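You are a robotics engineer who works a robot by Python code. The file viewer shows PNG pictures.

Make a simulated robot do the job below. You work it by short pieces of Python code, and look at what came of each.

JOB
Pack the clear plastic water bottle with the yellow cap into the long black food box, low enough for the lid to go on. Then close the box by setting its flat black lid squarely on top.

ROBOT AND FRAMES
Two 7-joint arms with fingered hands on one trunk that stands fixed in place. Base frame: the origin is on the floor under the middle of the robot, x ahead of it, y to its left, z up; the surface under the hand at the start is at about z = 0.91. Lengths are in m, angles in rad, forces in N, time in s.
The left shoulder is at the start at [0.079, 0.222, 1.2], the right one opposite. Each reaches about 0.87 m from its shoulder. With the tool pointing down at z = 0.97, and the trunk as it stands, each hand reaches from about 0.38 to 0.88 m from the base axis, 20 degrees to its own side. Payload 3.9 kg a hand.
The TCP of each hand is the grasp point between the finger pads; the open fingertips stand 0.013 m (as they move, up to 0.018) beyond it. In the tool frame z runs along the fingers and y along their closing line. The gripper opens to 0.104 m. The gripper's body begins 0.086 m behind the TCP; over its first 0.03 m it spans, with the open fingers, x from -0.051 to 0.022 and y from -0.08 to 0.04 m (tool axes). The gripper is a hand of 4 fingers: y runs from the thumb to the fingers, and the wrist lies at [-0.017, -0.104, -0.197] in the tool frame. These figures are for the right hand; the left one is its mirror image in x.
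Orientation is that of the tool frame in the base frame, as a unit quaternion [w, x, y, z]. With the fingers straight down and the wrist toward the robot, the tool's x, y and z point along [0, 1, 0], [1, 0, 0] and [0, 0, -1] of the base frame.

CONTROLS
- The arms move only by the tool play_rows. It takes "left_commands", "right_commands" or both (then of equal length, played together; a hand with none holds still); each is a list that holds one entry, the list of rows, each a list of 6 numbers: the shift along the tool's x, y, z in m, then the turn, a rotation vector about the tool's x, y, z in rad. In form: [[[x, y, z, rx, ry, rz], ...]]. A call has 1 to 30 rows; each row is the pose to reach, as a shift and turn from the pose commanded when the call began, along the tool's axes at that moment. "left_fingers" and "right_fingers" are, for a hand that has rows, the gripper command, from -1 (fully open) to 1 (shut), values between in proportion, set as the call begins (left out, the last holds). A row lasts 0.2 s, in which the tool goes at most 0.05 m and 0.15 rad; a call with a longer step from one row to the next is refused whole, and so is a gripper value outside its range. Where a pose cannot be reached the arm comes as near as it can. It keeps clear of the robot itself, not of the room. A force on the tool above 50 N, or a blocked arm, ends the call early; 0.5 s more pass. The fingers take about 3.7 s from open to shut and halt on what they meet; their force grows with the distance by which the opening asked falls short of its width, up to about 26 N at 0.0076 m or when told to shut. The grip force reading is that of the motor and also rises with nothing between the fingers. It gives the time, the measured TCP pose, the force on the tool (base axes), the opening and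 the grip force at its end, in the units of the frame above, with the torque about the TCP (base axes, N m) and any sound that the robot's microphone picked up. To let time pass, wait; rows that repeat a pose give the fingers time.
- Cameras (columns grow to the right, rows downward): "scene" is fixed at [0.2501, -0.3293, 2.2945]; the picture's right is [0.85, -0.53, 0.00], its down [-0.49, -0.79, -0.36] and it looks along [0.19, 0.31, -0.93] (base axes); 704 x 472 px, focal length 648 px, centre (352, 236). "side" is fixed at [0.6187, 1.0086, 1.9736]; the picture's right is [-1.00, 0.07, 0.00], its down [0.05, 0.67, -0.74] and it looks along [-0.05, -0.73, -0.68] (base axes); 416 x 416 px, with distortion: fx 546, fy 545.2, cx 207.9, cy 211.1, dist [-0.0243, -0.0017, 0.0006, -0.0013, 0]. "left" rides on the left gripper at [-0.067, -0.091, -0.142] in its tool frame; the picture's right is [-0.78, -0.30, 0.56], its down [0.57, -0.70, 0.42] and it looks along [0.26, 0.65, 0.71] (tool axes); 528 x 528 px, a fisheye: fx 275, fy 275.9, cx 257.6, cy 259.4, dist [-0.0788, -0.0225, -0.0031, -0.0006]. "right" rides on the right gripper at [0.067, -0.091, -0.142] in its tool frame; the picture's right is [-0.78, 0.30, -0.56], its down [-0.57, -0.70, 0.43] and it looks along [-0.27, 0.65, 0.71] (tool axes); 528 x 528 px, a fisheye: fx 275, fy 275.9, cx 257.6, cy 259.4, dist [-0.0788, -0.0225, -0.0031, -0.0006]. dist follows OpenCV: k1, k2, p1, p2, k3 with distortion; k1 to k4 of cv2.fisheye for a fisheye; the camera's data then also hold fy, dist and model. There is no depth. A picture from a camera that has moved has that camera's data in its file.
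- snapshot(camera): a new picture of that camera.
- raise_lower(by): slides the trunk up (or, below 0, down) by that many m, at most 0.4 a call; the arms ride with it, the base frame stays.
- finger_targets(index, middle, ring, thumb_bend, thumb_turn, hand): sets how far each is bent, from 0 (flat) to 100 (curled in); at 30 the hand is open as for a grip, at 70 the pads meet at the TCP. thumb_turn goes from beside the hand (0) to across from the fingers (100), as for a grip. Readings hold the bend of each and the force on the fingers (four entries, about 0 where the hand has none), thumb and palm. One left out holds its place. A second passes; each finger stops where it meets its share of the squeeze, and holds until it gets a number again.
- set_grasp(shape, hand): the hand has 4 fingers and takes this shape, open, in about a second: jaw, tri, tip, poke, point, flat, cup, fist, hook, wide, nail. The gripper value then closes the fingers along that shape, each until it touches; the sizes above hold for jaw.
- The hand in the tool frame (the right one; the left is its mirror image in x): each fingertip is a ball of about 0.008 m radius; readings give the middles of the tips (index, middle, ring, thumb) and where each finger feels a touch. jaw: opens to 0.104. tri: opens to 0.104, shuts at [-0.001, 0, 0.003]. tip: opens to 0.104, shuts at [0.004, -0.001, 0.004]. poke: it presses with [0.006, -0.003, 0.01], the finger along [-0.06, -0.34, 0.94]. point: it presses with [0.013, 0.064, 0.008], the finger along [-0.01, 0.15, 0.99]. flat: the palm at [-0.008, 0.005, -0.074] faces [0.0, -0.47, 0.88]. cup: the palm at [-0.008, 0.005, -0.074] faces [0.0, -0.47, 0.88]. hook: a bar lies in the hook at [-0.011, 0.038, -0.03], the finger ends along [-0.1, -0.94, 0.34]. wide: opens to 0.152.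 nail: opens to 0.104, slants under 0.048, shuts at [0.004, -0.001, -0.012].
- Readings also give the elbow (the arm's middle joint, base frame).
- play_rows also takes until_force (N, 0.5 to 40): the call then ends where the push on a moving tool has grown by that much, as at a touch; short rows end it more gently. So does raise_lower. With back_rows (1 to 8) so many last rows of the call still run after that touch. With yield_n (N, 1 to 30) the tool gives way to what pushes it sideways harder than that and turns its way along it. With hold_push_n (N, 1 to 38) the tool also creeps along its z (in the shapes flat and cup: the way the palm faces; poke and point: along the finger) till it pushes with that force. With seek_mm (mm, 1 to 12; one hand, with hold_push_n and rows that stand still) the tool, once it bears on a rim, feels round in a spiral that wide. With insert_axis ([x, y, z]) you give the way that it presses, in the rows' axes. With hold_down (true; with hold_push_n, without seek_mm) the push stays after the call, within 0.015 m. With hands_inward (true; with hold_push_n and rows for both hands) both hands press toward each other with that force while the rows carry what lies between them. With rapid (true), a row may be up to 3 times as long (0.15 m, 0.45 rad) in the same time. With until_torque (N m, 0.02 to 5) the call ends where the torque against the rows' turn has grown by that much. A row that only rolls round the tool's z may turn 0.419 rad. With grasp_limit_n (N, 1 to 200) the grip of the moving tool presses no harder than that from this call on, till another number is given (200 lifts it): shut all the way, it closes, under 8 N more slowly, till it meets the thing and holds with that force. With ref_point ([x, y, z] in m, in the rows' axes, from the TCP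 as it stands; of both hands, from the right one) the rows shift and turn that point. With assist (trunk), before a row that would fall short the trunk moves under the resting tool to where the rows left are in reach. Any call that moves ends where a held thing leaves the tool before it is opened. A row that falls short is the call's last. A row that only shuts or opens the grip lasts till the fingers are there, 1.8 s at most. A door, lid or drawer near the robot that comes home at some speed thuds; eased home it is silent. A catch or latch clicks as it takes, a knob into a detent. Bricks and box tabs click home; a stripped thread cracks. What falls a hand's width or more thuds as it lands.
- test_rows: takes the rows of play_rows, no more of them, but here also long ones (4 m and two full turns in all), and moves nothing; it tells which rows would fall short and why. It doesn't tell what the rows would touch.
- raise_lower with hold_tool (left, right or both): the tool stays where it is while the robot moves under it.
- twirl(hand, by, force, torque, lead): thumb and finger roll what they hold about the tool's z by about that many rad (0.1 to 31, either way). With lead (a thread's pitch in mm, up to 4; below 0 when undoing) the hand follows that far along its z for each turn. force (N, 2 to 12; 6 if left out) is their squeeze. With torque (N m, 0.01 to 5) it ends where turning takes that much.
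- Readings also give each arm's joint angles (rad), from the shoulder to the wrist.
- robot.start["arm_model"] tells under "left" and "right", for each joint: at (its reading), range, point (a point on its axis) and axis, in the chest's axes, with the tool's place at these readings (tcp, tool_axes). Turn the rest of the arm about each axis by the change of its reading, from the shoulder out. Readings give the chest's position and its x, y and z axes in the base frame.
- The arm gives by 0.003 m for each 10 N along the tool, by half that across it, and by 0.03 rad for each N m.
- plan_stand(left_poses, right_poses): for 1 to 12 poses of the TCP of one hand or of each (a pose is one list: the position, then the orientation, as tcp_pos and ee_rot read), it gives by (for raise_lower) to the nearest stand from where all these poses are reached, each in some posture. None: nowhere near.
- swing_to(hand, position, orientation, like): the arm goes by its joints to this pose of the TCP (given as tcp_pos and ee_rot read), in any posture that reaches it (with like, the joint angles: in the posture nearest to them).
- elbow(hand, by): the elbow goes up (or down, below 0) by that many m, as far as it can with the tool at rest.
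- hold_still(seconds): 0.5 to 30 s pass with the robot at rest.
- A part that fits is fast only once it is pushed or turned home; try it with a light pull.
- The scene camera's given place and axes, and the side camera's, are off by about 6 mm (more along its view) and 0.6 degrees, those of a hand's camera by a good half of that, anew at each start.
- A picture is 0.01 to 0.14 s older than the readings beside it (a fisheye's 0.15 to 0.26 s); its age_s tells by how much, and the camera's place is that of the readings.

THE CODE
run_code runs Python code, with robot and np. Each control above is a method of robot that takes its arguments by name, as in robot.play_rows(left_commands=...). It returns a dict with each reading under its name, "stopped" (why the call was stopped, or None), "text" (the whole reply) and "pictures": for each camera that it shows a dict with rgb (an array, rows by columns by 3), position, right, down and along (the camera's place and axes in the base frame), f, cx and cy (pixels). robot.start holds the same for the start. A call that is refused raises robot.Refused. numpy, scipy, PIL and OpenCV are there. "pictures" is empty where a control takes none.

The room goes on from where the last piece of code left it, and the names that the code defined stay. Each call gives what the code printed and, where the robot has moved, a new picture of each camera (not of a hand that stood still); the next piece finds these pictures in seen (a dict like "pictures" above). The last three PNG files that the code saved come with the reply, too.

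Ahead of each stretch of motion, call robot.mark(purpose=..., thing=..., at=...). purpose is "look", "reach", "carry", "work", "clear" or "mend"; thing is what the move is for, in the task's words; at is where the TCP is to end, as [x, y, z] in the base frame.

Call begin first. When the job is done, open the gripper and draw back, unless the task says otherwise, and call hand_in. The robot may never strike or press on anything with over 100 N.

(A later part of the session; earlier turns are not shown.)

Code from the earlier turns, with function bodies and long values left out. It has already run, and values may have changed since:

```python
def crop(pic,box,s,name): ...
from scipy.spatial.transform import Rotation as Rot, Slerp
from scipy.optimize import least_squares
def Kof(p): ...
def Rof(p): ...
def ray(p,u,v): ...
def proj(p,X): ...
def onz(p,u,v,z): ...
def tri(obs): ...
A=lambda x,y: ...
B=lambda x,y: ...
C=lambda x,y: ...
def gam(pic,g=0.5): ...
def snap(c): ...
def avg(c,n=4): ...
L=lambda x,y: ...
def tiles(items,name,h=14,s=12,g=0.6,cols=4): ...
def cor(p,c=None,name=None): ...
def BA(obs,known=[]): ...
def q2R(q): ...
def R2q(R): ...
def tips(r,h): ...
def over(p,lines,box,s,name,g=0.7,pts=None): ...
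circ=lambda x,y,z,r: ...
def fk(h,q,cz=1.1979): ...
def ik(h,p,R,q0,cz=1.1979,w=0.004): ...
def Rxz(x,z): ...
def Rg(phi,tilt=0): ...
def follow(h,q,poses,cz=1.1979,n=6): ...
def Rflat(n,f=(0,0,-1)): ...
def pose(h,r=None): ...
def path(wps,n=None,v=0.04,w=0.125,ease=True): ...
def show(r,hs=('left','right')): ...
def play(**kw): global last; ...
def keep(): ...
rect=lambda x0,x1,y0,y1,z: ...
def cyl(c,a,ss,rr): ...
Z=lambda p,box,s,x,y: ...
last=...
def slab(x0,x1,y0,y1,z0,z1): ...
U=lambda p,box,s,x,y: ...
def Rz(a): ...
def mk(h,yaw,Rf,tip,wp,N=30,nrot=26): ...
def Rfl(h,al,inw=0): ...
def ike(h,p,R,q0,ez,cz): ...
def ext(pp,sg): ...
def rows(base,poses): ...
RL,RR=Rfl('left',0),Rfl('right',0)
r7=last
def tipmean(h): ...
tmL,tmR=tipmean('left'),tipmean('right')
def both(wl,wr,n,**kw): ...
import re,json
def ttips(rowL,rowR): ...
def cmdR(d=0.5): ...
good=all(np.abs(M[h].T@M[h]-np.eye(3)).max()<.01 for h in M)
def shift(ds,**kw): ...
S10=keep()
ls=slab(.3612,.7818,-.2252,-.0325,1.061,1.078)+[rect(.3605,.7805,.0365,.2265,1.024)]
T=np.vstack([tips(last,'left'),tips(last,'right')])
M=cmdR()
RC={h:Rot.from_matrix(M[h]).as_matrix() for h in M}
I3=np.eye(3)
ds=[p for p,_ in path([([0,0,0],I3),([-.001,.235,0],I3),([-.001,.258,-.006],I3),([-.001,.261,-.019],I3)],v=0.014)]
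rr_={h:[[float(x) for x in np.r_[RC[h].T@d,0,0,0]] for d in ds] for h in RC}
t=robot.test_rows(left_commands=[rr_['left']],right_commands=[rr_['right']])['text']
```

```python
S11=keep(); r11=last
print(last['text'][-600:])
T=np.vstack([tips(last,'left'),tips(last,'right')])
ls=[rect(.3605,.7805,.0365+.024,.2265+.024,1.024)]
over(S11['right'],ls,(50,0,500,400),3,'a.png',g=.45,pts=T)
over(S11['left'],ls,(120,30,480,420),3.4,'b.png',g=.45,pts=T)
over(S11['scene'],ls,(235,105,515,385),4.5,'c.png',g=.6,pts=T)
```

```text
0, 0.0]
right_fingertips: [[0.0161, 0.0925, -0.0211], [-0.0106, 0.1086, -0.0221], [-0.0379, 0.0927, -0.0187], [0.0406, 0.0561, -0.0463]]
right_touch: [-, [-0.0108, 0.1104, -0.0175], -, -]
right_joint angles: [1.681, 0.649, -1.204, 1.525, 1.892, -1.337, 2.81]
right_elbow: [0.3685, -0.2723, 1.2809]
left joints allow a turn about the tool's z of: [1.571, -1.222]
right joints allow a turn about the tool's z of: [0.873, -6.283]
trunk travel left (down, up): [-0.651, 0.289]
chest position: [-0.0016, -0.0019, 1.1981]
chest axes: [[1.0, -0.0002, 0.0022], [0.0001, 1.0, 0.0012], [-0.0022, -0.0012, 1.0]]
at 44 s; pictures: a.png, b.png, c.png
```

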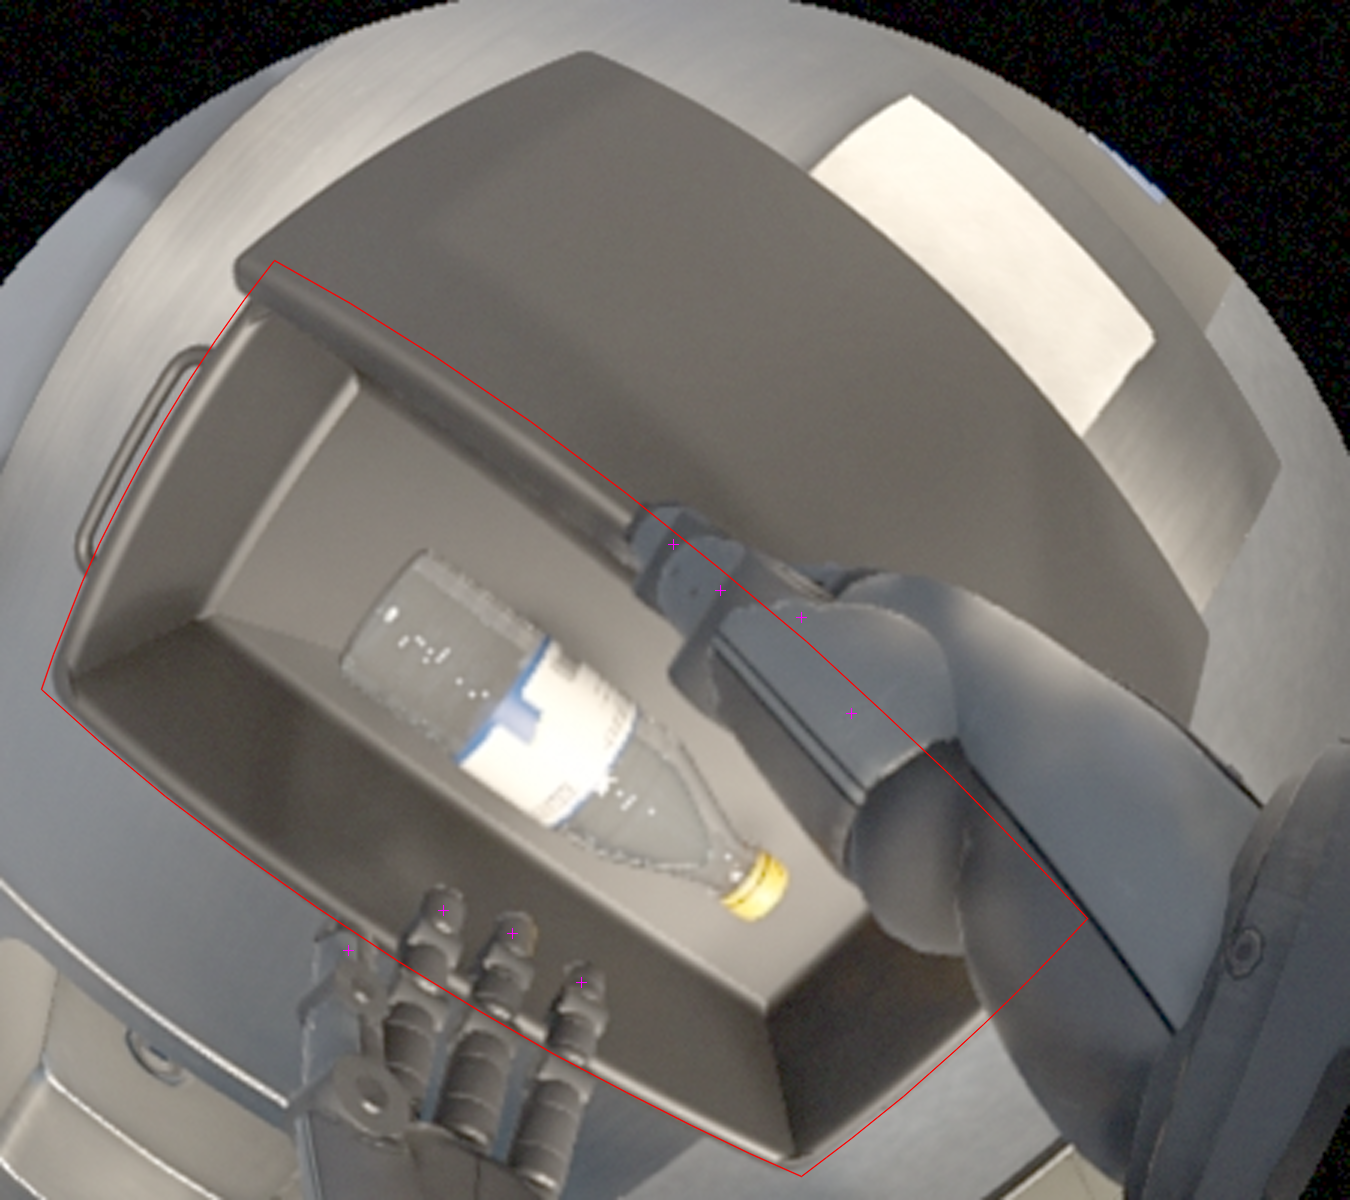

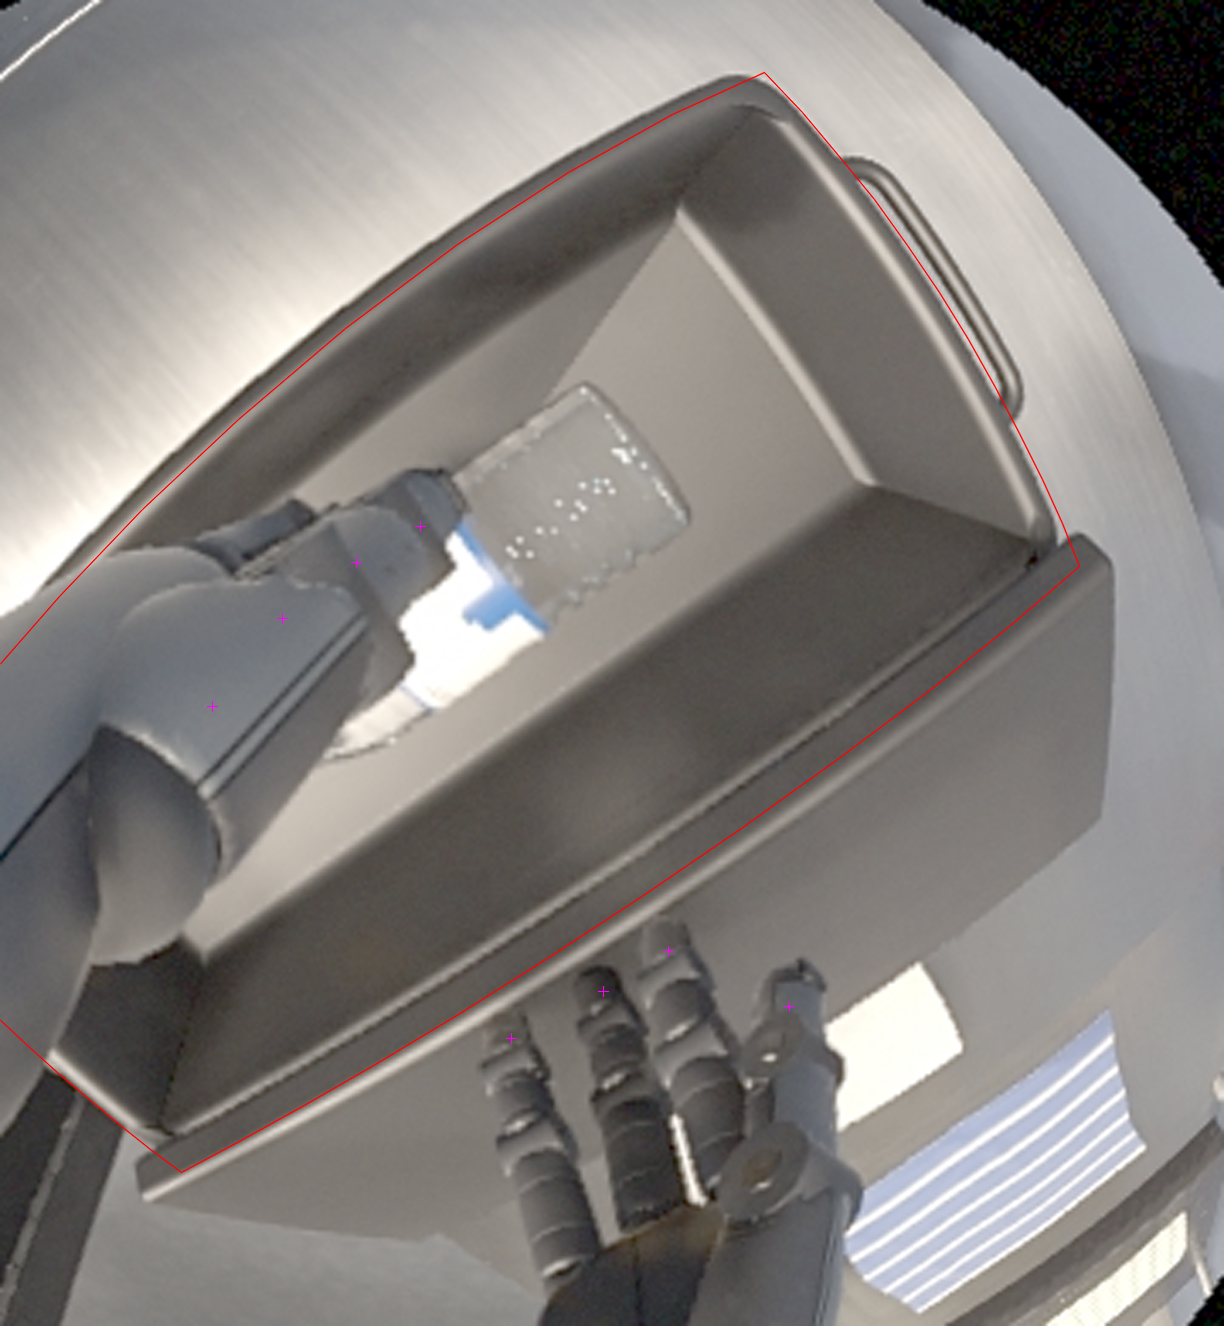

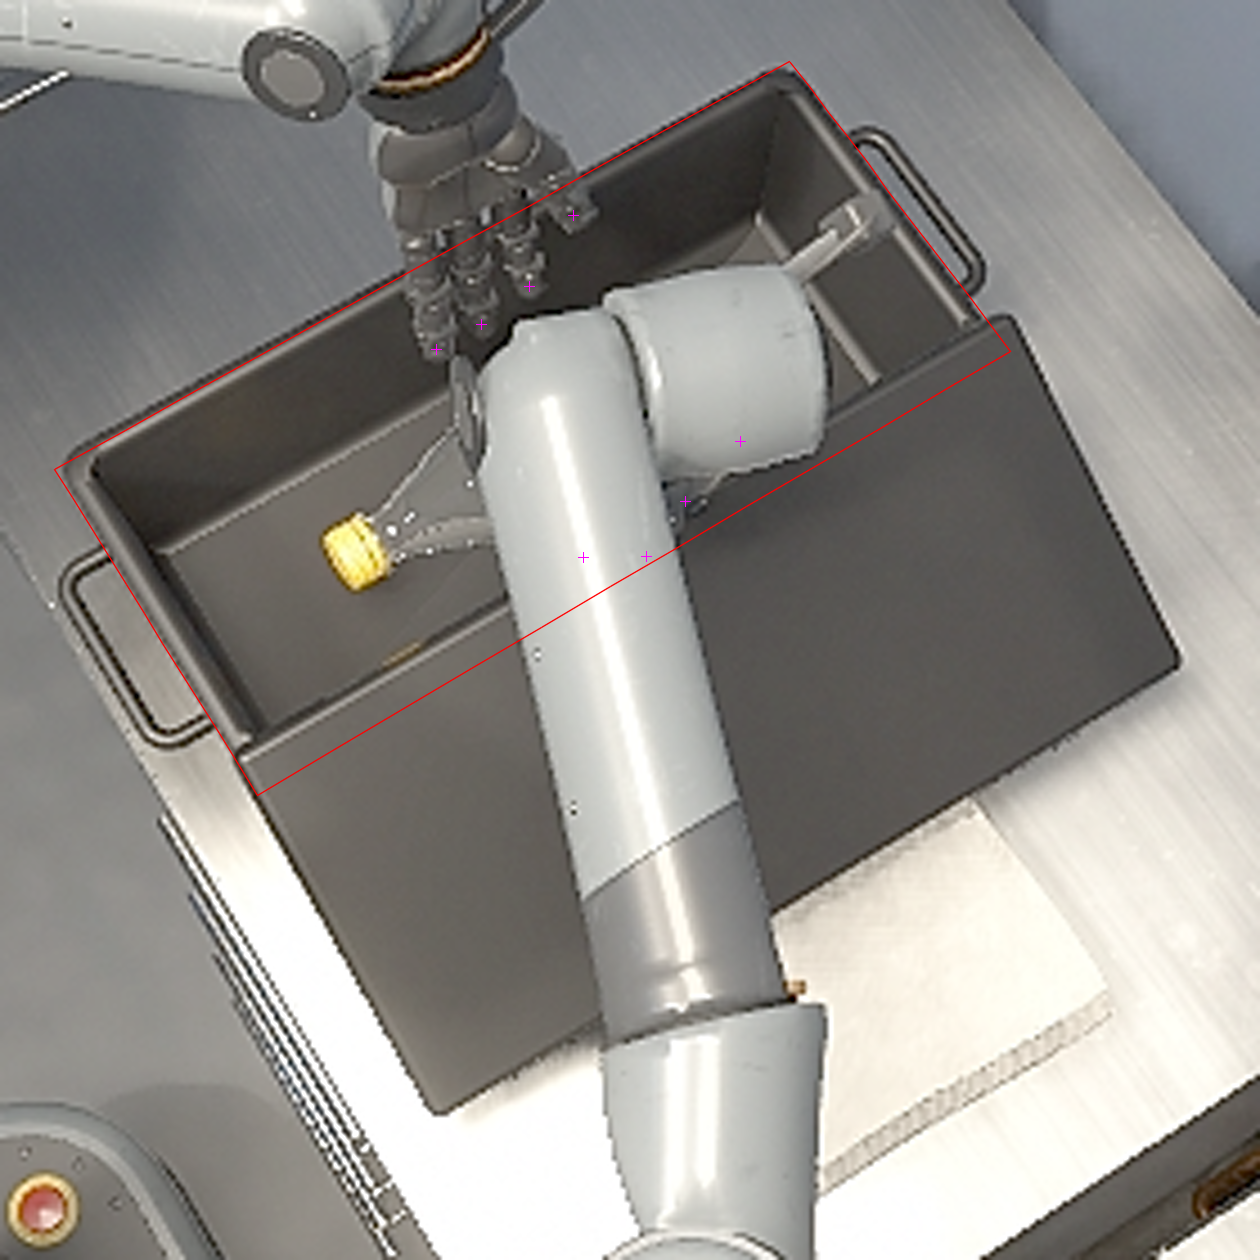

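```python
Ra=lambda x,y:U(S11['right'],(50,0),3,x,y); Lb=lambda x,y:U(S11['left'],(120,30),3.4,x,y); Sc=lambda x,y:U(S11['scene'],(235,105),4.5,x,y)
def tr(*o): return tri([(cor(p),u,v) for p,u,v in o])
print('top far low',tr(Ra(586,48),Lb(1101,817),Sc(1184,662)))
print('top near low',tr(Ra(1211,635),Sc(440,1118)))
print('top far high',tr(Ra(234,260),Lb(1115,568),Sc(1013,320)))
print('top near high',tr(Lb(141,1201),Sc(236,761)))
print('bot far high',tr(Ra(238,285),Lb(1080,531)))
print('box ib FL',tr(Ra(205,617),Lb(680,210),Sc(758,217)),'ib FR',tr(Ra(358,376),Lb(868,482)),'ib NL',tr(Ra(766,1012),Sc(163,552)))
for o in (Ra(911,95),Ra(1156,337),Sc(1112,990),Sc(975,800),Lb(963,1047)): print('rest',onz(cor(o[0]),o[1],o[2],.954))
print(tr(Ra(911,95),Sc(1112,990),Lb(963,1047)))
LL,LW,LT=.421,.192,.017
def lidpts(x,loc): return x[:3]+np.array(loc)*[LL/2,LW/2,LT/2]@Rot.from_rotvec(x[3:]).as_matrix().T
def lidlines(x): return [lidpts(x,[[-1,-1,s],[1,-1,s],[1,1,s],[-1,1,s],[-1,-1,s]]) for s in (1,-1)]
def fitlid(ob,x0):
    f=lambda x:np.concatenate([proj(cor(p),lidpts(x,[loc]))[0]-[u,v] for loc,os_ in ob for p,u,v in os_])
    s=least_squares(f,x0); print(s.x[:3],np.degrees(s.x[3:]),np.abs(s.fun).max()); return s.x
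xl=fitlid([((1,-1,1),[Ra(586,48),Lb(1101,817),Sc(1184,662)]),((-1,-1,1),[Ra(1211,635),Sc(440,1118)]),((1,1,1),[Ra(234,260),Lb(1115,568),Sc(1013,320)]),((-1,1,1),[Lb(141,1201),Sc(236,761)]),((1,1,-1),[Lb(1080,531)]),((-1,1,-1),[Lb(134,1160)])],np.r_[.57,-.015,1.0,.4,0,0])
print(lidlines(xl))
ls=lidlines(xl)+[rect(.3605,.7805,.064,.252,1.024)]
over(S11['left'],ls,(120,30,480,420),3.4,'a.png',g=.45)
over(S11['side'],ls,(90,190,320,340),5.5,'b.png',g=.45)
```

```text
top far low (array([ 0.7796, -0.1024,  0.9621]), [0.0026, 0.0022, 0.0013])
top near low (array([ 0.3589, -0.0996,  0.9673]), [0.0006, 0.0006])
top far high (array([0.7818, 0.066 , 1.0479]), [0.0006, 0.0001, 0.0007])
top near high (array([0.3578, 0.072 , 1.0494]), [0.0011, 0.0011])
bot far high (array([0.7839, 0.0741, 1.0295]), [0.0, 0.0])
box ib FL (array([0.7548, 0.2268, 0.921 ]), [0.0013, 0.0003, 0.001]) ib FR (array([0.7561, 0.0892, 0.9116]), [0.0004, 0.0004]) ib NL (array([0.3926, 0.2232, 0.934 ]), [0.0002, 0.0002])
rest [ 0.6605 -0.2025  0.954 ]
rest [ 0.4856 -0.2011  0.954 ]
rest [ 0.6572 -0.2129  0.954 ]
rest [ 0.6565 -0.1031  0.954 ]
rest [ 0.6601 -0.185   0.954 ]
(array([ 0.6616, -0.2121,  0.9363]), [0.0035, 0.0012, 0.0031])
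[ 0.5696 -0.0115  0.9985] [26.909   0.0639 -0.7993] 1.5161672872704344
[array([[ 0.3578, -0.0982,  0.9635],
       [ 0.7787, -0.1038,  0.9617],
       [ 0.7814,  0.0674,  1.0486],
       [ 0.3604,  0.073 ,  1.0504],
       [ 0.3578, -0.0982,  0.9635]]), array([[ 0.3578, -0.0905,  0.9484],
       [ 0.7788, -0.0961,  0.9466],
       [ 0.7814,  0.0751,  1.0335],
       [ 0.3604,  0.0807,  1.0353],
       [ 0.3578, -0.0905,  0.9484]])]
at 44 s; pictures: a.png, b.png
```

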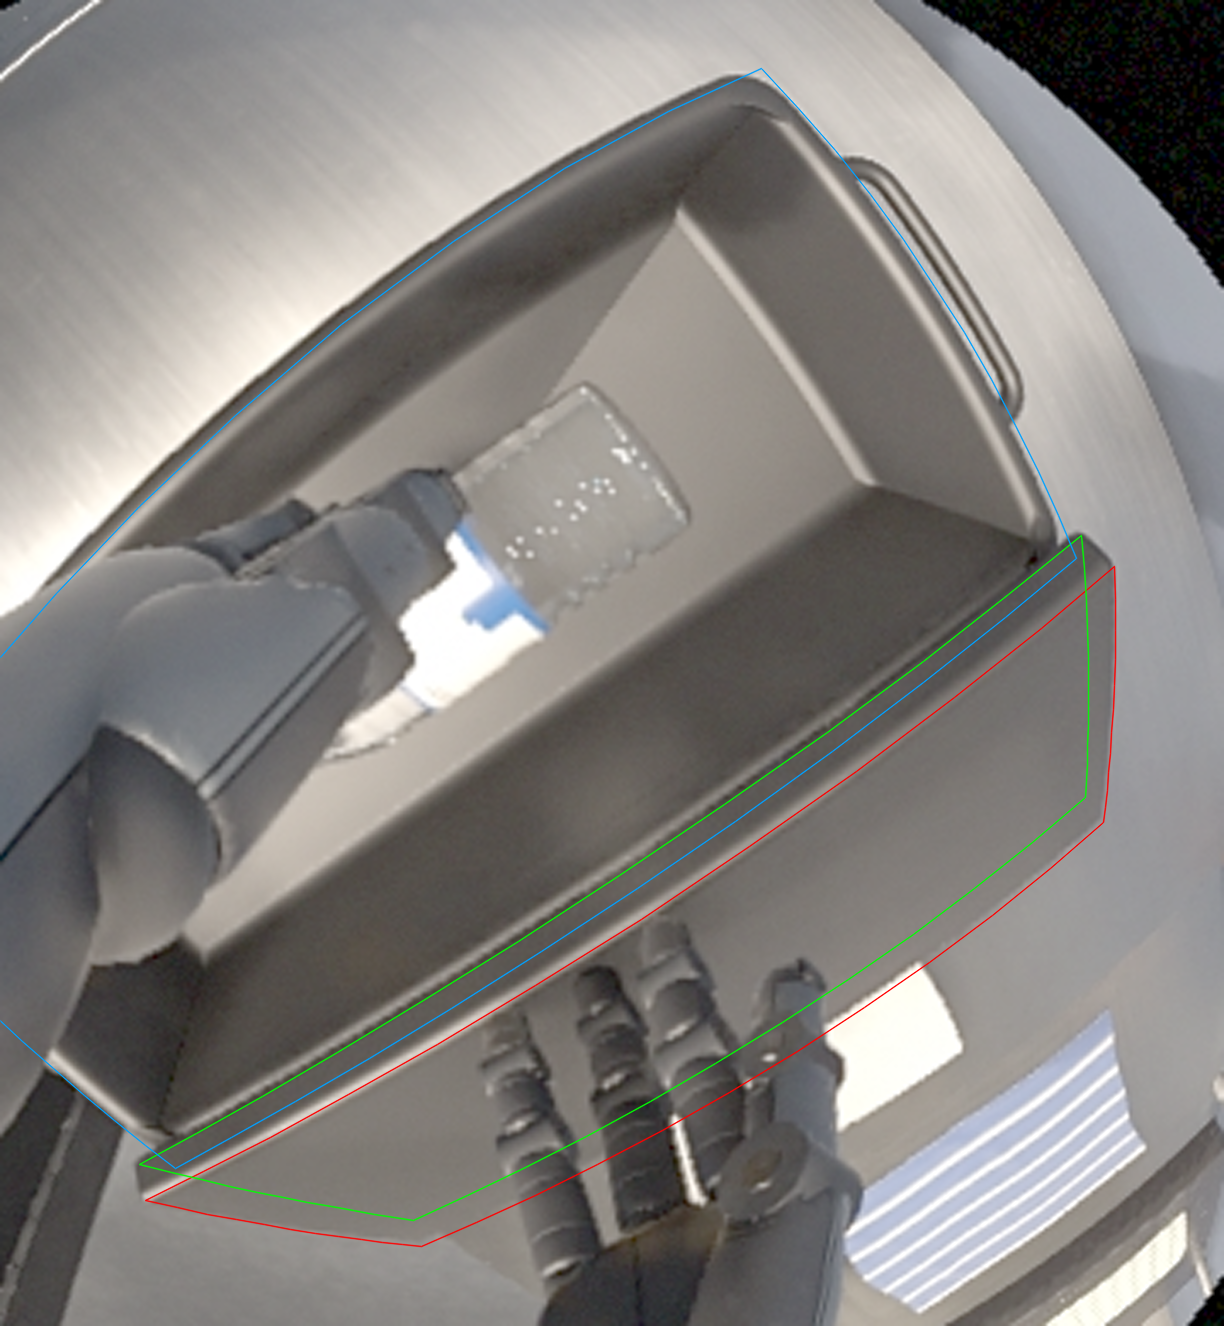

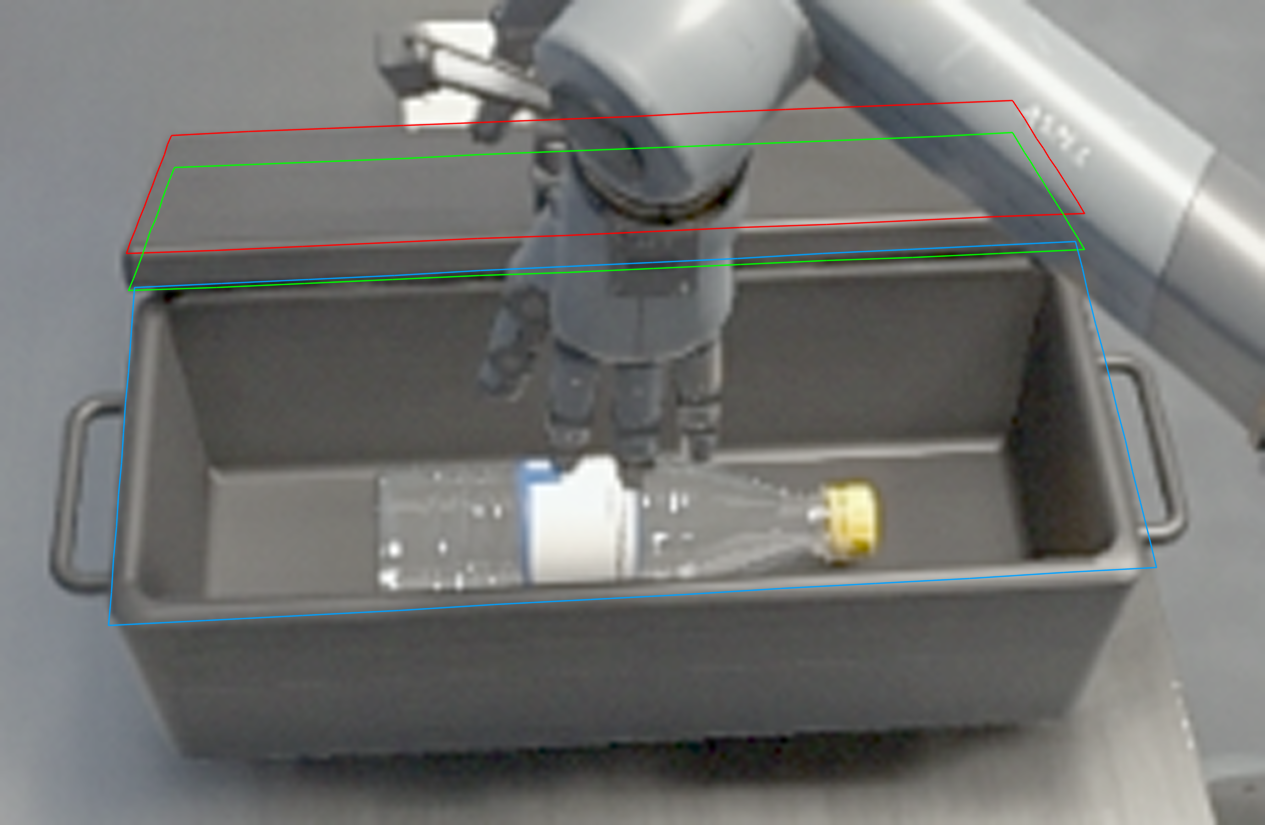

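```python
def cmdpose():
    M=cmdR(); t=ttips([0.]*6,[0.]*6); out={}
    for h in M:
        R=Rot.from_matrix(M[h]).as_matrix(); out[h]=((t[h]-np.array(last[h+'_fingertips'])@R.T).mean(0),R)
    return out
CP=cmdpose(); print(CP)
be=np.radians(38); fR=np.array([0,np.sin(be),-np.cos(be)]); nR=np.array([0,np.cos(be),np.sin(be)])
RS=Rflat(nR,fR)
cR=np.array([.435,-.0915,.949]); tR=cR-.007*nR+.0135*fR   # mean of the three tip centres at contact
tL=np.array([.435,.0797+.007,1.0275])
def tpath(h,wps,n,tm):
    p,R=CP[h]; return [(t-R_@tm,R_) for t,R_ in path([(p+R@tm,R)]+wps,n=n)]
sl=Slerp([0,1],Rot.from_matrix([CP['right'][1],RS]))
a=tpath('right',[([.565,.058,1.08],sl(0).as_matrix()),([.47,-.085,1.045],sl(.6).as_matrix()),([.436,-.125,.975],RS),(tR+[0,-.018,.004],RS),(tR+[0,-.008,0],RS)],20,tmR)
c=tpath('left',[([.55,.19,1.052],RL),([.45,.12,1.04],RL),(tL+[0,.006,0],RL)],20,tmL)
Rl=Rot.from_rotvec(xl[3:]).as_matrix(); loc=np.array(r7['right_fingertips'])
for p,R in a:
    W=p+loc@R.T
    dl=np.linalg.norm(np.maximum(np.abs((W-xl[:3])@Rl)-[LL/2,LW/2,LT/2],0),axis=1).min()-.008
    dr=np.linalg.norm(np.maximum(np.abs(W-[.572,-.129,.93])-[.088,.08,.023],0),axis=1).min()-.008
    print(W[1].round(3),round(dl,3),round(dr,3))
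rl,rr=rows(CP['left'],c),rows(CP['right'],a)
t=robot.test_rows(left_commands=[rl],right_commands=[rr])['text']; print(t)
e=lambda pp,ds:pp[3::4]+[(pp[-1][0]+d,pp[-1][1]) for d in ds]
print(robot.test_rows(left_commands=[rows(CP['left'],e(c,([0,-.01,0],[0,.13,0])))],right_commands=[rows(CP['right'],e(a,([0,0,.075],[0,.14,.075])))])['text'])
```

```text
{'left': (array([0.5799, 0.1337, 1.1245]), array([[-1.    ,  0.0029,  0.0052],
       [-0.0032,  0.473 , -0.8811],
       [-0.005 , -0.8811, -0.473 ]])), 'right': (array([0.5802, 0.1339, 1.1238]), array([[ 1.    , -0.0019,  0.0018],
       [-0.0025, -0.4756,  0.8796],
       [-0.0008, -0.8796, -0.4756]]))}
[0.568 0.065 1.047] -0.008 0.14
[0.567 0.063 1.062] 0.006 0.148
[0.563 0.054 1.073] 0.02 0.15
[0.554 0.039 1.071] 0.026 0.139
[0.543 0.022 1.069] 0.031 0.128
[0.533 0.006 1.066] 0.036 0.118
[ 0.522 -0.01   1.063] 0.04 0.108
[ 0.511 -0.026  1.059] 0.044 0.1
[ 0.5   -0.042  1.055] 0.047 0.094
[ 0.489 -0.057  1.05 ] 0.05 0.089
[ 0.478 -0.072  1.044] 0.052 0.083
[ 0.467 -0.086  1.037] 0.051 0.077
[ 0.458 -0.097  1.025] 0.046 0.069
[ 0.449 -0.107  1.011] 0.038 0.06
[ 0.442 -0.116  0.995] 0.027 0.045
[ 0.437 -0.121  0.977] 0.017 0.03
[ 0.435 -0.119  0.958] 0.013 0.017
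[ 0.435 -0.11   0.94 ] 0.012 0.013
[ 0.435 -0.1    0.93 ] 0.008 0.013
[ 0.435 -0.093  0.928] 0.005 0.012
every row is in reach
left fingertips at the last pose, as now bent (base frame): [[0.463, 0.092, 1.031], [0.435, 0.093, 1.018], [0.408, 0.088, 1.03], [0.487, 0.093, 1.075]]
right fingertips at the last pose, as now bent (base frame): [[0.462, -0.096, 0.941], [0.435, -0.095, 0.926], [0.408, -0.095, 0.941], [0.487, -0.127, 0.973]]
every row is in reach
left fingertips at the last pose, as now bent (base frame): [[0.463, 0.222, 1.031], [0.435, 0.223, 1.018], [0.408, 0.218, 1.03], [0.487, 0.223, 1.075]]
right fingertips at the last pose, as now bent (base frame): [[0.462, 0.044, 1.016], [0.435, 0.045, 1.001], [0.408, 0.045, 1.016], [0.487, 0.013, 1.048]]
at 44 s; pictures: scene, side
```

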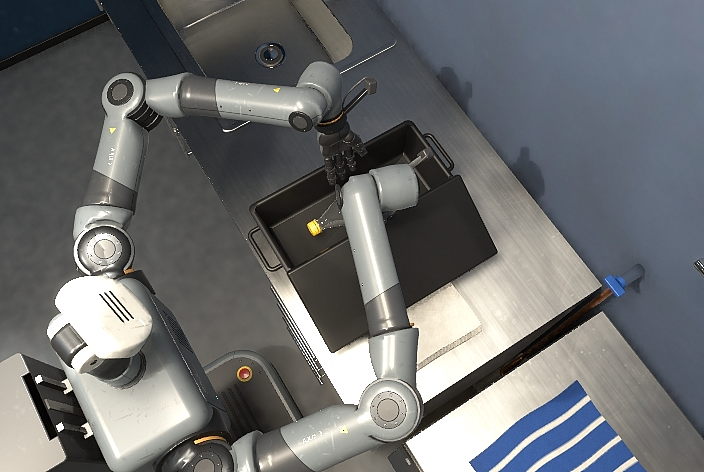

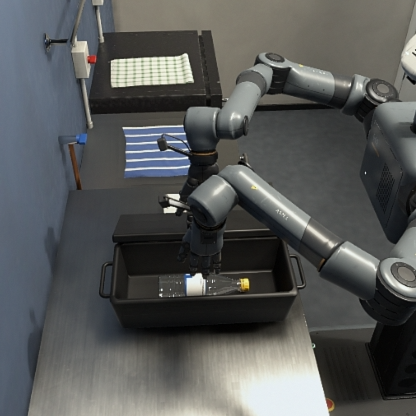

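```python
robot.mark(purpose='mend',thing='flat black lid',at=a[-1][0].tolist())
r=play(left_commands=[rl[:14]],right_commands=[rr[:14]]); show(r); print(tips(r,'left'),tips(r,'right'))
def snaps(*cs):
    d={c_:snap(c_) for c_ in cs}
    for k in d: d[k]['name']=k
    return d
S12=snaps('left','right','scene')
ls=lidlines(xl)+[rect(.3605,.7805,.064,.252,1.024),rect(.484,.66,-.207,-.05,.951)]
T=np.vstack([tips(last,'left'),tips(last,'right')])
over(S12['right'],ls,(0,0,528,528),2.4,'a.png',g=.5,pts=T); over(S12['left'],ls,(0,0,528,528),2.4,'b.png',g=.5,pts=T)
```

```text
t 46.8 stopped None
left {'tcp_pos': [0.472, 0.0653, 1.1184], 'ee_rot': [0.003, 0.001, 0.858, -0.513], 'ft_force': [0.9, 0.8, 0.2], 'ft_torque': [-0.01, 0.0, -0.02], 'width': 0.0, 'grip_force': 0.1, 'shape': 'flat', 'bend': [0.0, 0.0, 1.0, 70.0, 1.0], 'finger forces': [0.0, 0.1, 0.0, 0.0, 0.0, 0.1], 'fingertips': [[-0.0165, 0.0954, -0.0241], [0.0107, 0.106, -0.0189], [0.0378, 0.0945, -0.0201], [-0.0408, 0.056, -0.0465]], 'joint angles': [1.299, 1.424, -0.918, 2.257, 2.039, -1.286, 2.717], 'elbow': [0.2351, 0.4665, 1.267]}
right {'tcp_pos': [0.4598, -0.0899, 1.1176], 'ee_rot': [0.718, -0.696, 0.0, -0.002], 'ft_force': [0.2, 0.1, -0.3], 'ft_torque': [0.02, 0.01, -0.02], 'width': 0.0, 'grip_force': 0.0, 'shape': 'flat', 'bend': [1.0, 0.0, 1.0, 70.0, 2.0], 'finger forces': [0.0, 0.0, 0.0, 0.1, 0.0, 0.1], 'fingertips': [[0.0161, 0.0925, -0.0211], [-0.0105, 0.1062, -0.0189], [-0.0375, 0.0945, -0.019], [0.0406, 0.0561, -0.0463]], 'joint angles': [0.939, 1.674, -0.791, 2.248, 2.548, -0.885, 2.122], 'elbow': [0.164, -0.4971, 1.264]}
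["left joints allow a turn about the tool's z of: [0.698, -1.047]", "right joints allow a turn about the tool's z of: [1.222, -0.873]", 'trunk travel left (down, up): [-0.651, 0.289]', 'chest position: [0.0, -0.0017, 1.1984]']
[[0.4889 0.1317 1.0459]
 [0.4617 0.1321 1.0339]
 [0.4346 0.1277 1.0444]
 [0.5129 0.1328 1.0913]] [[ 0.4761 -0.1082  1.0245]
 [ 0.4496 -0.1055  1.0108]
 [ 0.4225 -0.1058  1.0225]
 [ 0.5004 -0.1345  1.0602]]
at 47 s; pictures: scene, right, left, side, a.png, b.png
```

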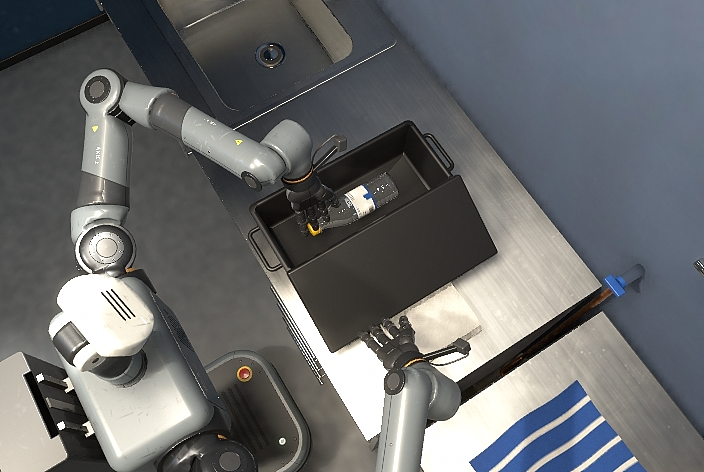

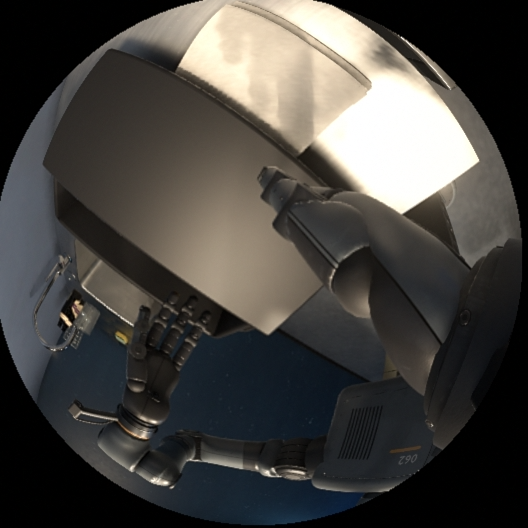

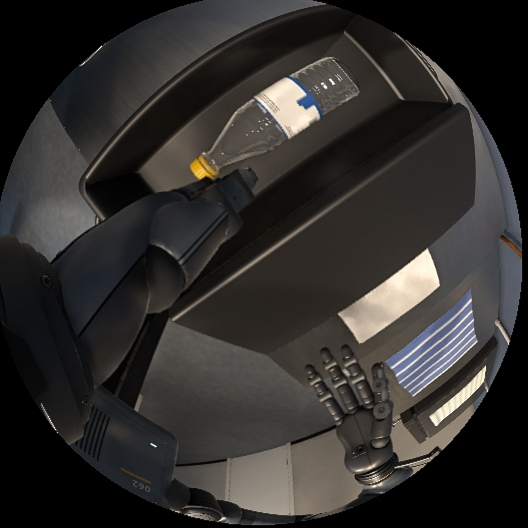

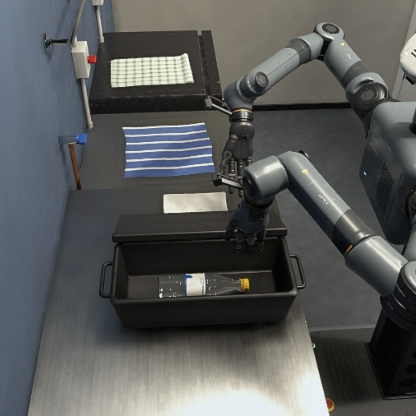

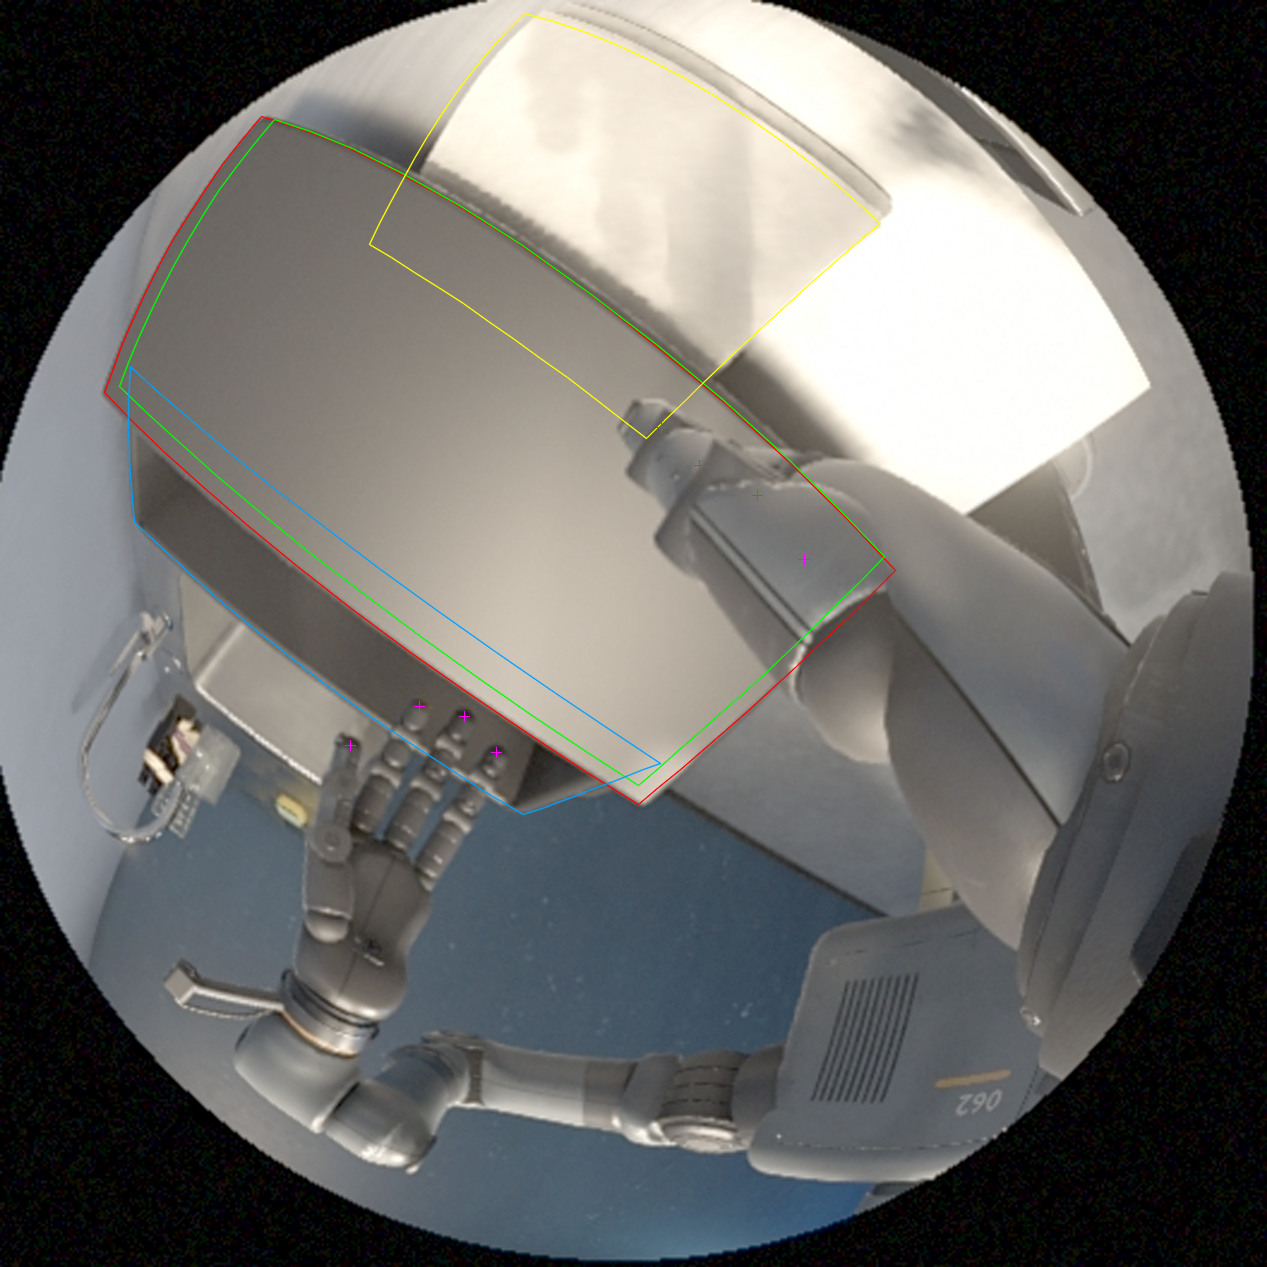

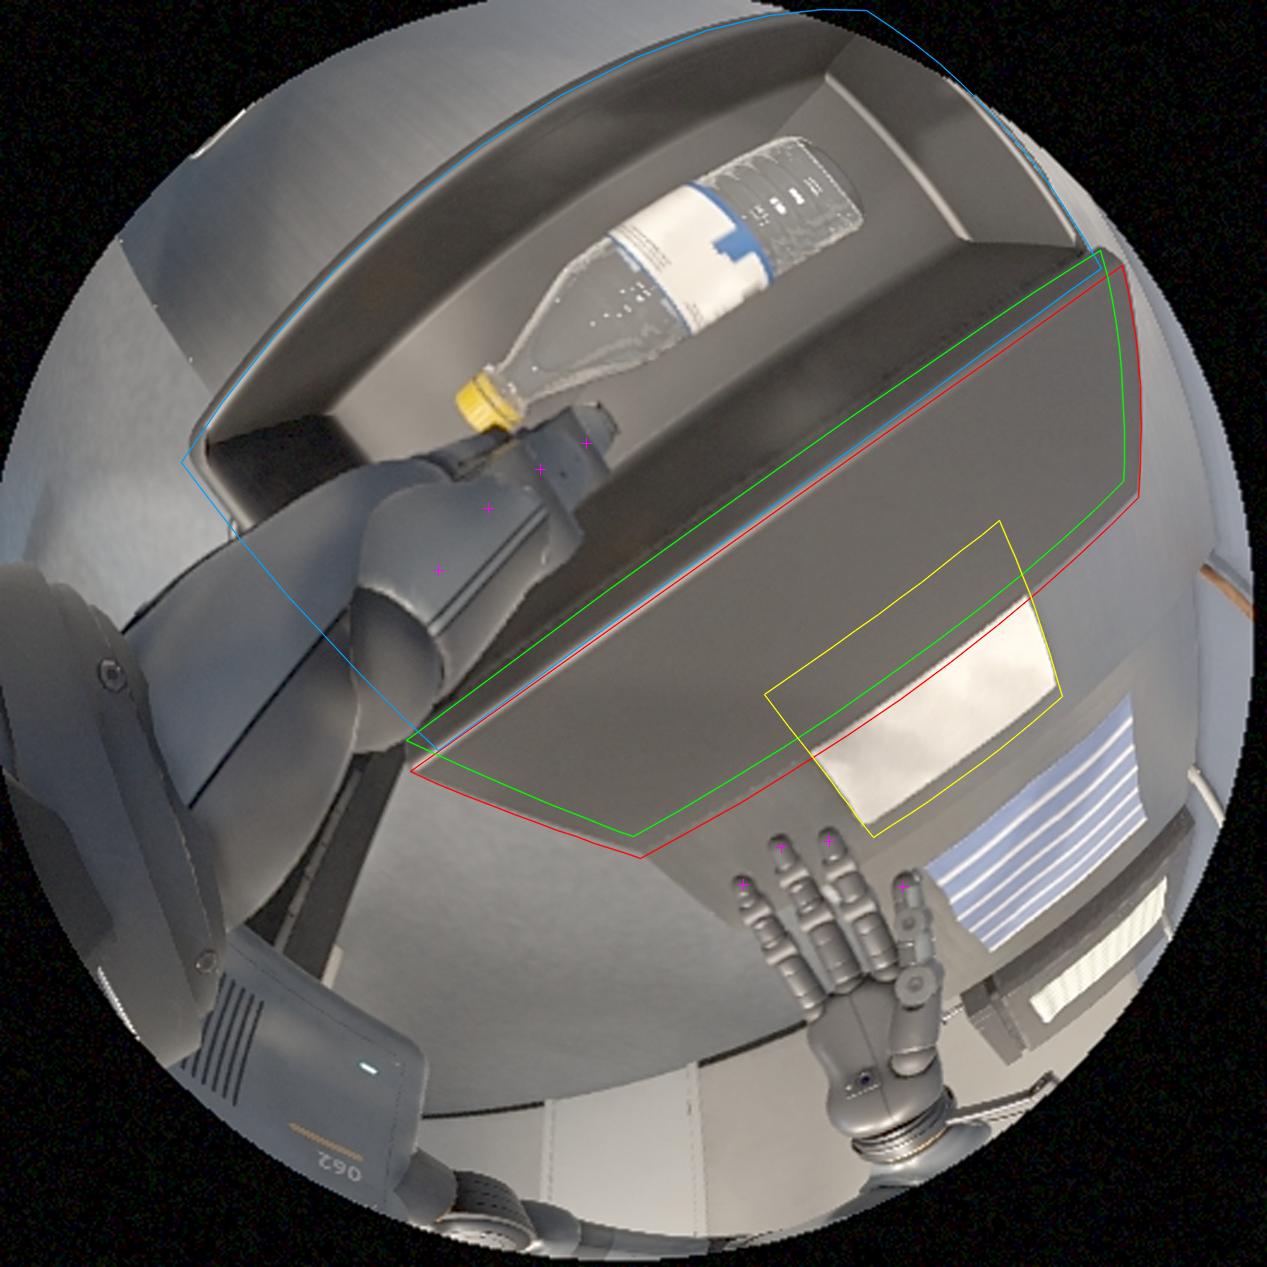

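```python
CP={'left':c[13],'right':a[13]}
def go(L=None,R=None,**kw):
    if L: kw['left_commands']=[rows(CP['left'],L)]
    if R: kw['right_commands']=[rows(CP['right'],R)]
    r=play(**kw)
    if r['stopped'] is None:
        if L: CP['left']=L[-1]
        if R: CP['right']=R[-1]
    else: CP.update(cmdpose())
    return r
def brief(r):
    print('t',r['time_s'],r['stopped'],[l for l in r['text'].split('\n') if 'sound' in l or 'short' in l])
    for h in('left','right'):
        p,R=pose(h,r); tc=r.get(h+'_touch') or []
        print(h,'F',r[h+'_ft_force'],r.get(h+'_mean force'),'fing',r[h+'_finger forces'],'q',r[h+'_joint angles'])
        print('   tips',tips(r,h)[:3].round(4).tolist(),'touch',[None if x is None else (p+R@x).round(4).tolist() for x in tc])
at=lambda t,R,tm:(np.array(t)-R@tm,R)
Lp=c[14:]+[at(tL+[0,d,0],RL,tmL) for d in (.003,.001,0,0,0)]
Rp=a[14:]+[at(tR+[0,d,0],RS,tmR) for d in (-.005,-.002,0,0,0)]
r=go(Lp,Rp); brief(r)
```

```text
t 49.5 None []
left F [0.6, 1.4, 0.9] [0.02, 2.11, 0.52] fing [0.5, 0.3, 0.1, 0.1, 0.1, 0.0] q [1.346, 1.335, -0.981, 2.335, 1.957, -1.229, 2.875]
   tips [[0.4624, 0.089, 1.0301], [0.435, 0.0881, 1.0187], [0.4071, 0.0894, 1.0297]] touch [[0.4613, 0.0828, 1.0337], [0.4347, 0.0797, 1.0187], None, None]
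right F [-0.4, -2.1, -1.1] [-0.12, -3.45, -1.2] fing [0.1, 0.8, 1.2, 0.0, 0.0, 0.0] q [0.794, 1.592, -0.929, 2.222, 2.62, -0.737, 1.813]
   tips [[0.4641, -0.0957, 0.9366], [0.4366, -0.0855, 0.9288], [0.4083, -0.0935, 0.9371]] touch [None, [0.4363, -0.0922, 0.9428], [0.4073, -0.091, 0.9433], None]
at 50 s; pictures: scene, right, left, side
```

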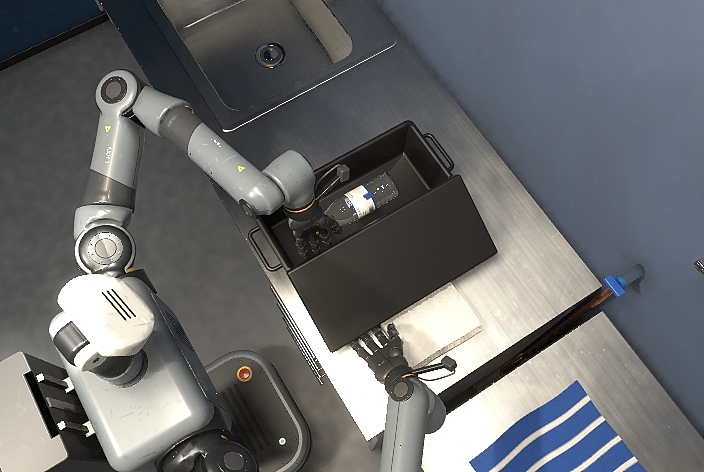

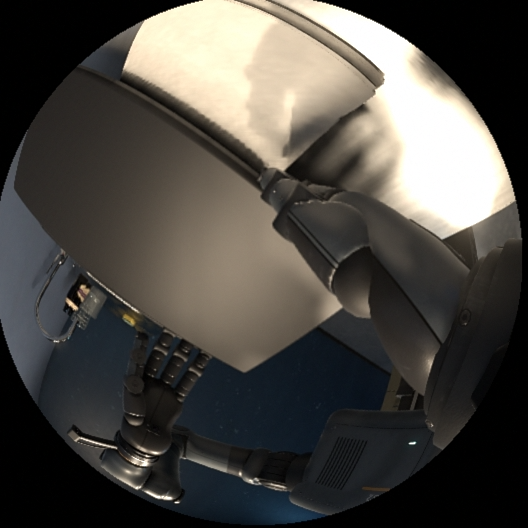

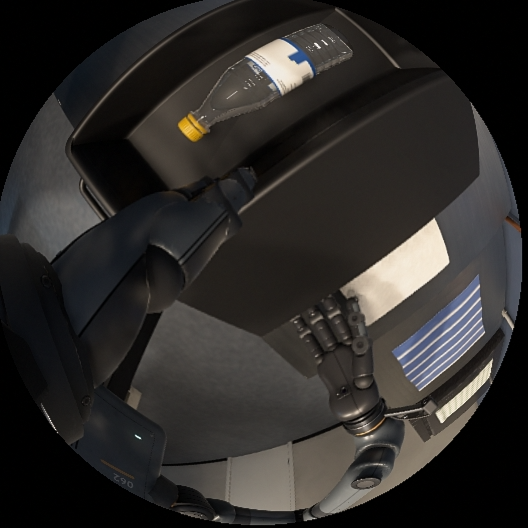

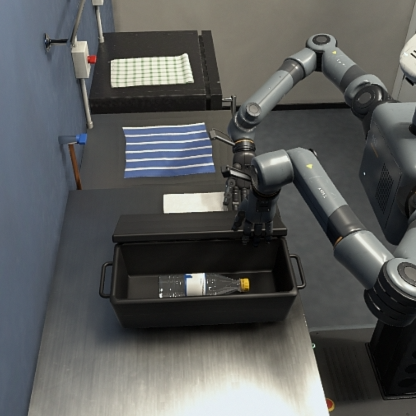

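```python
B0=dict(CP); PL0=np.array([0,.0828,1.0337]); th0=np.radians(27.3); Wd=.196
PR0=PL0-Wd*np.array([0,np.cos(th0),np.sin(th0)])
def cfg(th,dy,pre,dz=0.001,dx=0):
    th=np.radians(th); y=PL0[1]+dy; PL=np.array([dx,y,1.024+(y-.064)*np.tan(th)+dz])
    PR=PL-Wd*np.array([0,np.cos(th),np.sin(th)])
    return (B0['left'][0]+PL-PL0+[0,-pre*.4,0],RL),(B0['right'][0]+PR-PR0+[0,pre*.6,pre*.3],RS)
def run(cs,**kw):
    ps=[cfg(*x) for x in cs]; r=go([p[0] for p in ps],[p[1] for p in ps],**kw); brief(r); return r
robot.mark(purpose='mend',thing='flat black lid',at=cfg(3,.015,.007)[1][0].tolist())
r=run([(27.3,.001,.003,0),(27,.002,.006,0),(26.2,.003,.007),(25,.004,.007),(23.5,.005,.007),(22,.006,.007)])
okk=lambda r:r['stopped'] is None and sum(r['right_finger forces'][:3])>2.5 and 2<r['left_ft_force'][1]<16
if okk(r):
    r=run([(t_,d_,.007) for t_,d_ in zip(np.linspace(22,3,14)[1:],np.linspace(.006,.015,14)[1:])])
```

```text
t 51.2 None []
left F [1.0, 2.9, 0.3] None fing [2.0, 0.4, 0.8, 0.0, 0.0, 0.0] q [1.346, 1.349, -0.972, 2.339, 1.967, -1.234, 2.868]
   tips [[0.4632, 0.0902, 1.0321], [0.4352, 0.0913, 1.0214], [0.4064, 0.0912, 1.031]] touch [[0.4616, 0.0871, 1.0404], [0.4349, 0.0852, 1.0207], [0.4084, 0.0873, 1.0413], None]
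right F [-0.7, -6.2, -4.0] None fing [5.3, 0.0, 2.0, 0.0, 0.1, 0.0] q [0.822, 1.621, -0.904, 2.246, 2.628, -0.747, 1.868]
   tips [[0.4628, -0.0926, 0.9529], [0.4346, -0.0853, 0.9473], [0.4067, -0.0906, 0.9537]] touch [[0.4626, -0.0921, 0.9602], None, [0.4076, -0.0909, 0.9619], None]
t 54.3 None []
left F [-0.1, 2.7, -0.3] None fing [1.3, 0.0, 0.2, 0.0, 0.0, 0.0] q [1.314, 1.381, -0.974, 2.353, 1.963, -1.215, 2.838]
   tips [[0.4617, 0.097, 1.0225], [0.4348, 0.0997, 1.0107], [0.4068, 0.0993, 1.0212]] touch [[0.462, 0.0949, 1.0319], None, None, None]
right F [-0.3, -3.7, -2.7] None fing [3.7, 0.0, 0.1, 0.1, 0.0, 0.0] q [0.873, 1.7, -0.813, 2.258, 2.723, -0.812, 1.927]
   tips [[0.4613, -0.0951, 1.0114], [0.4352, -0.0893, 1.0034], [0.4073, -0.0946, 1.0097]] touch [[0.4625, -0.1004, 1.0223], None, None, None]
at 54 s; pictures: scene, right, left, side
```

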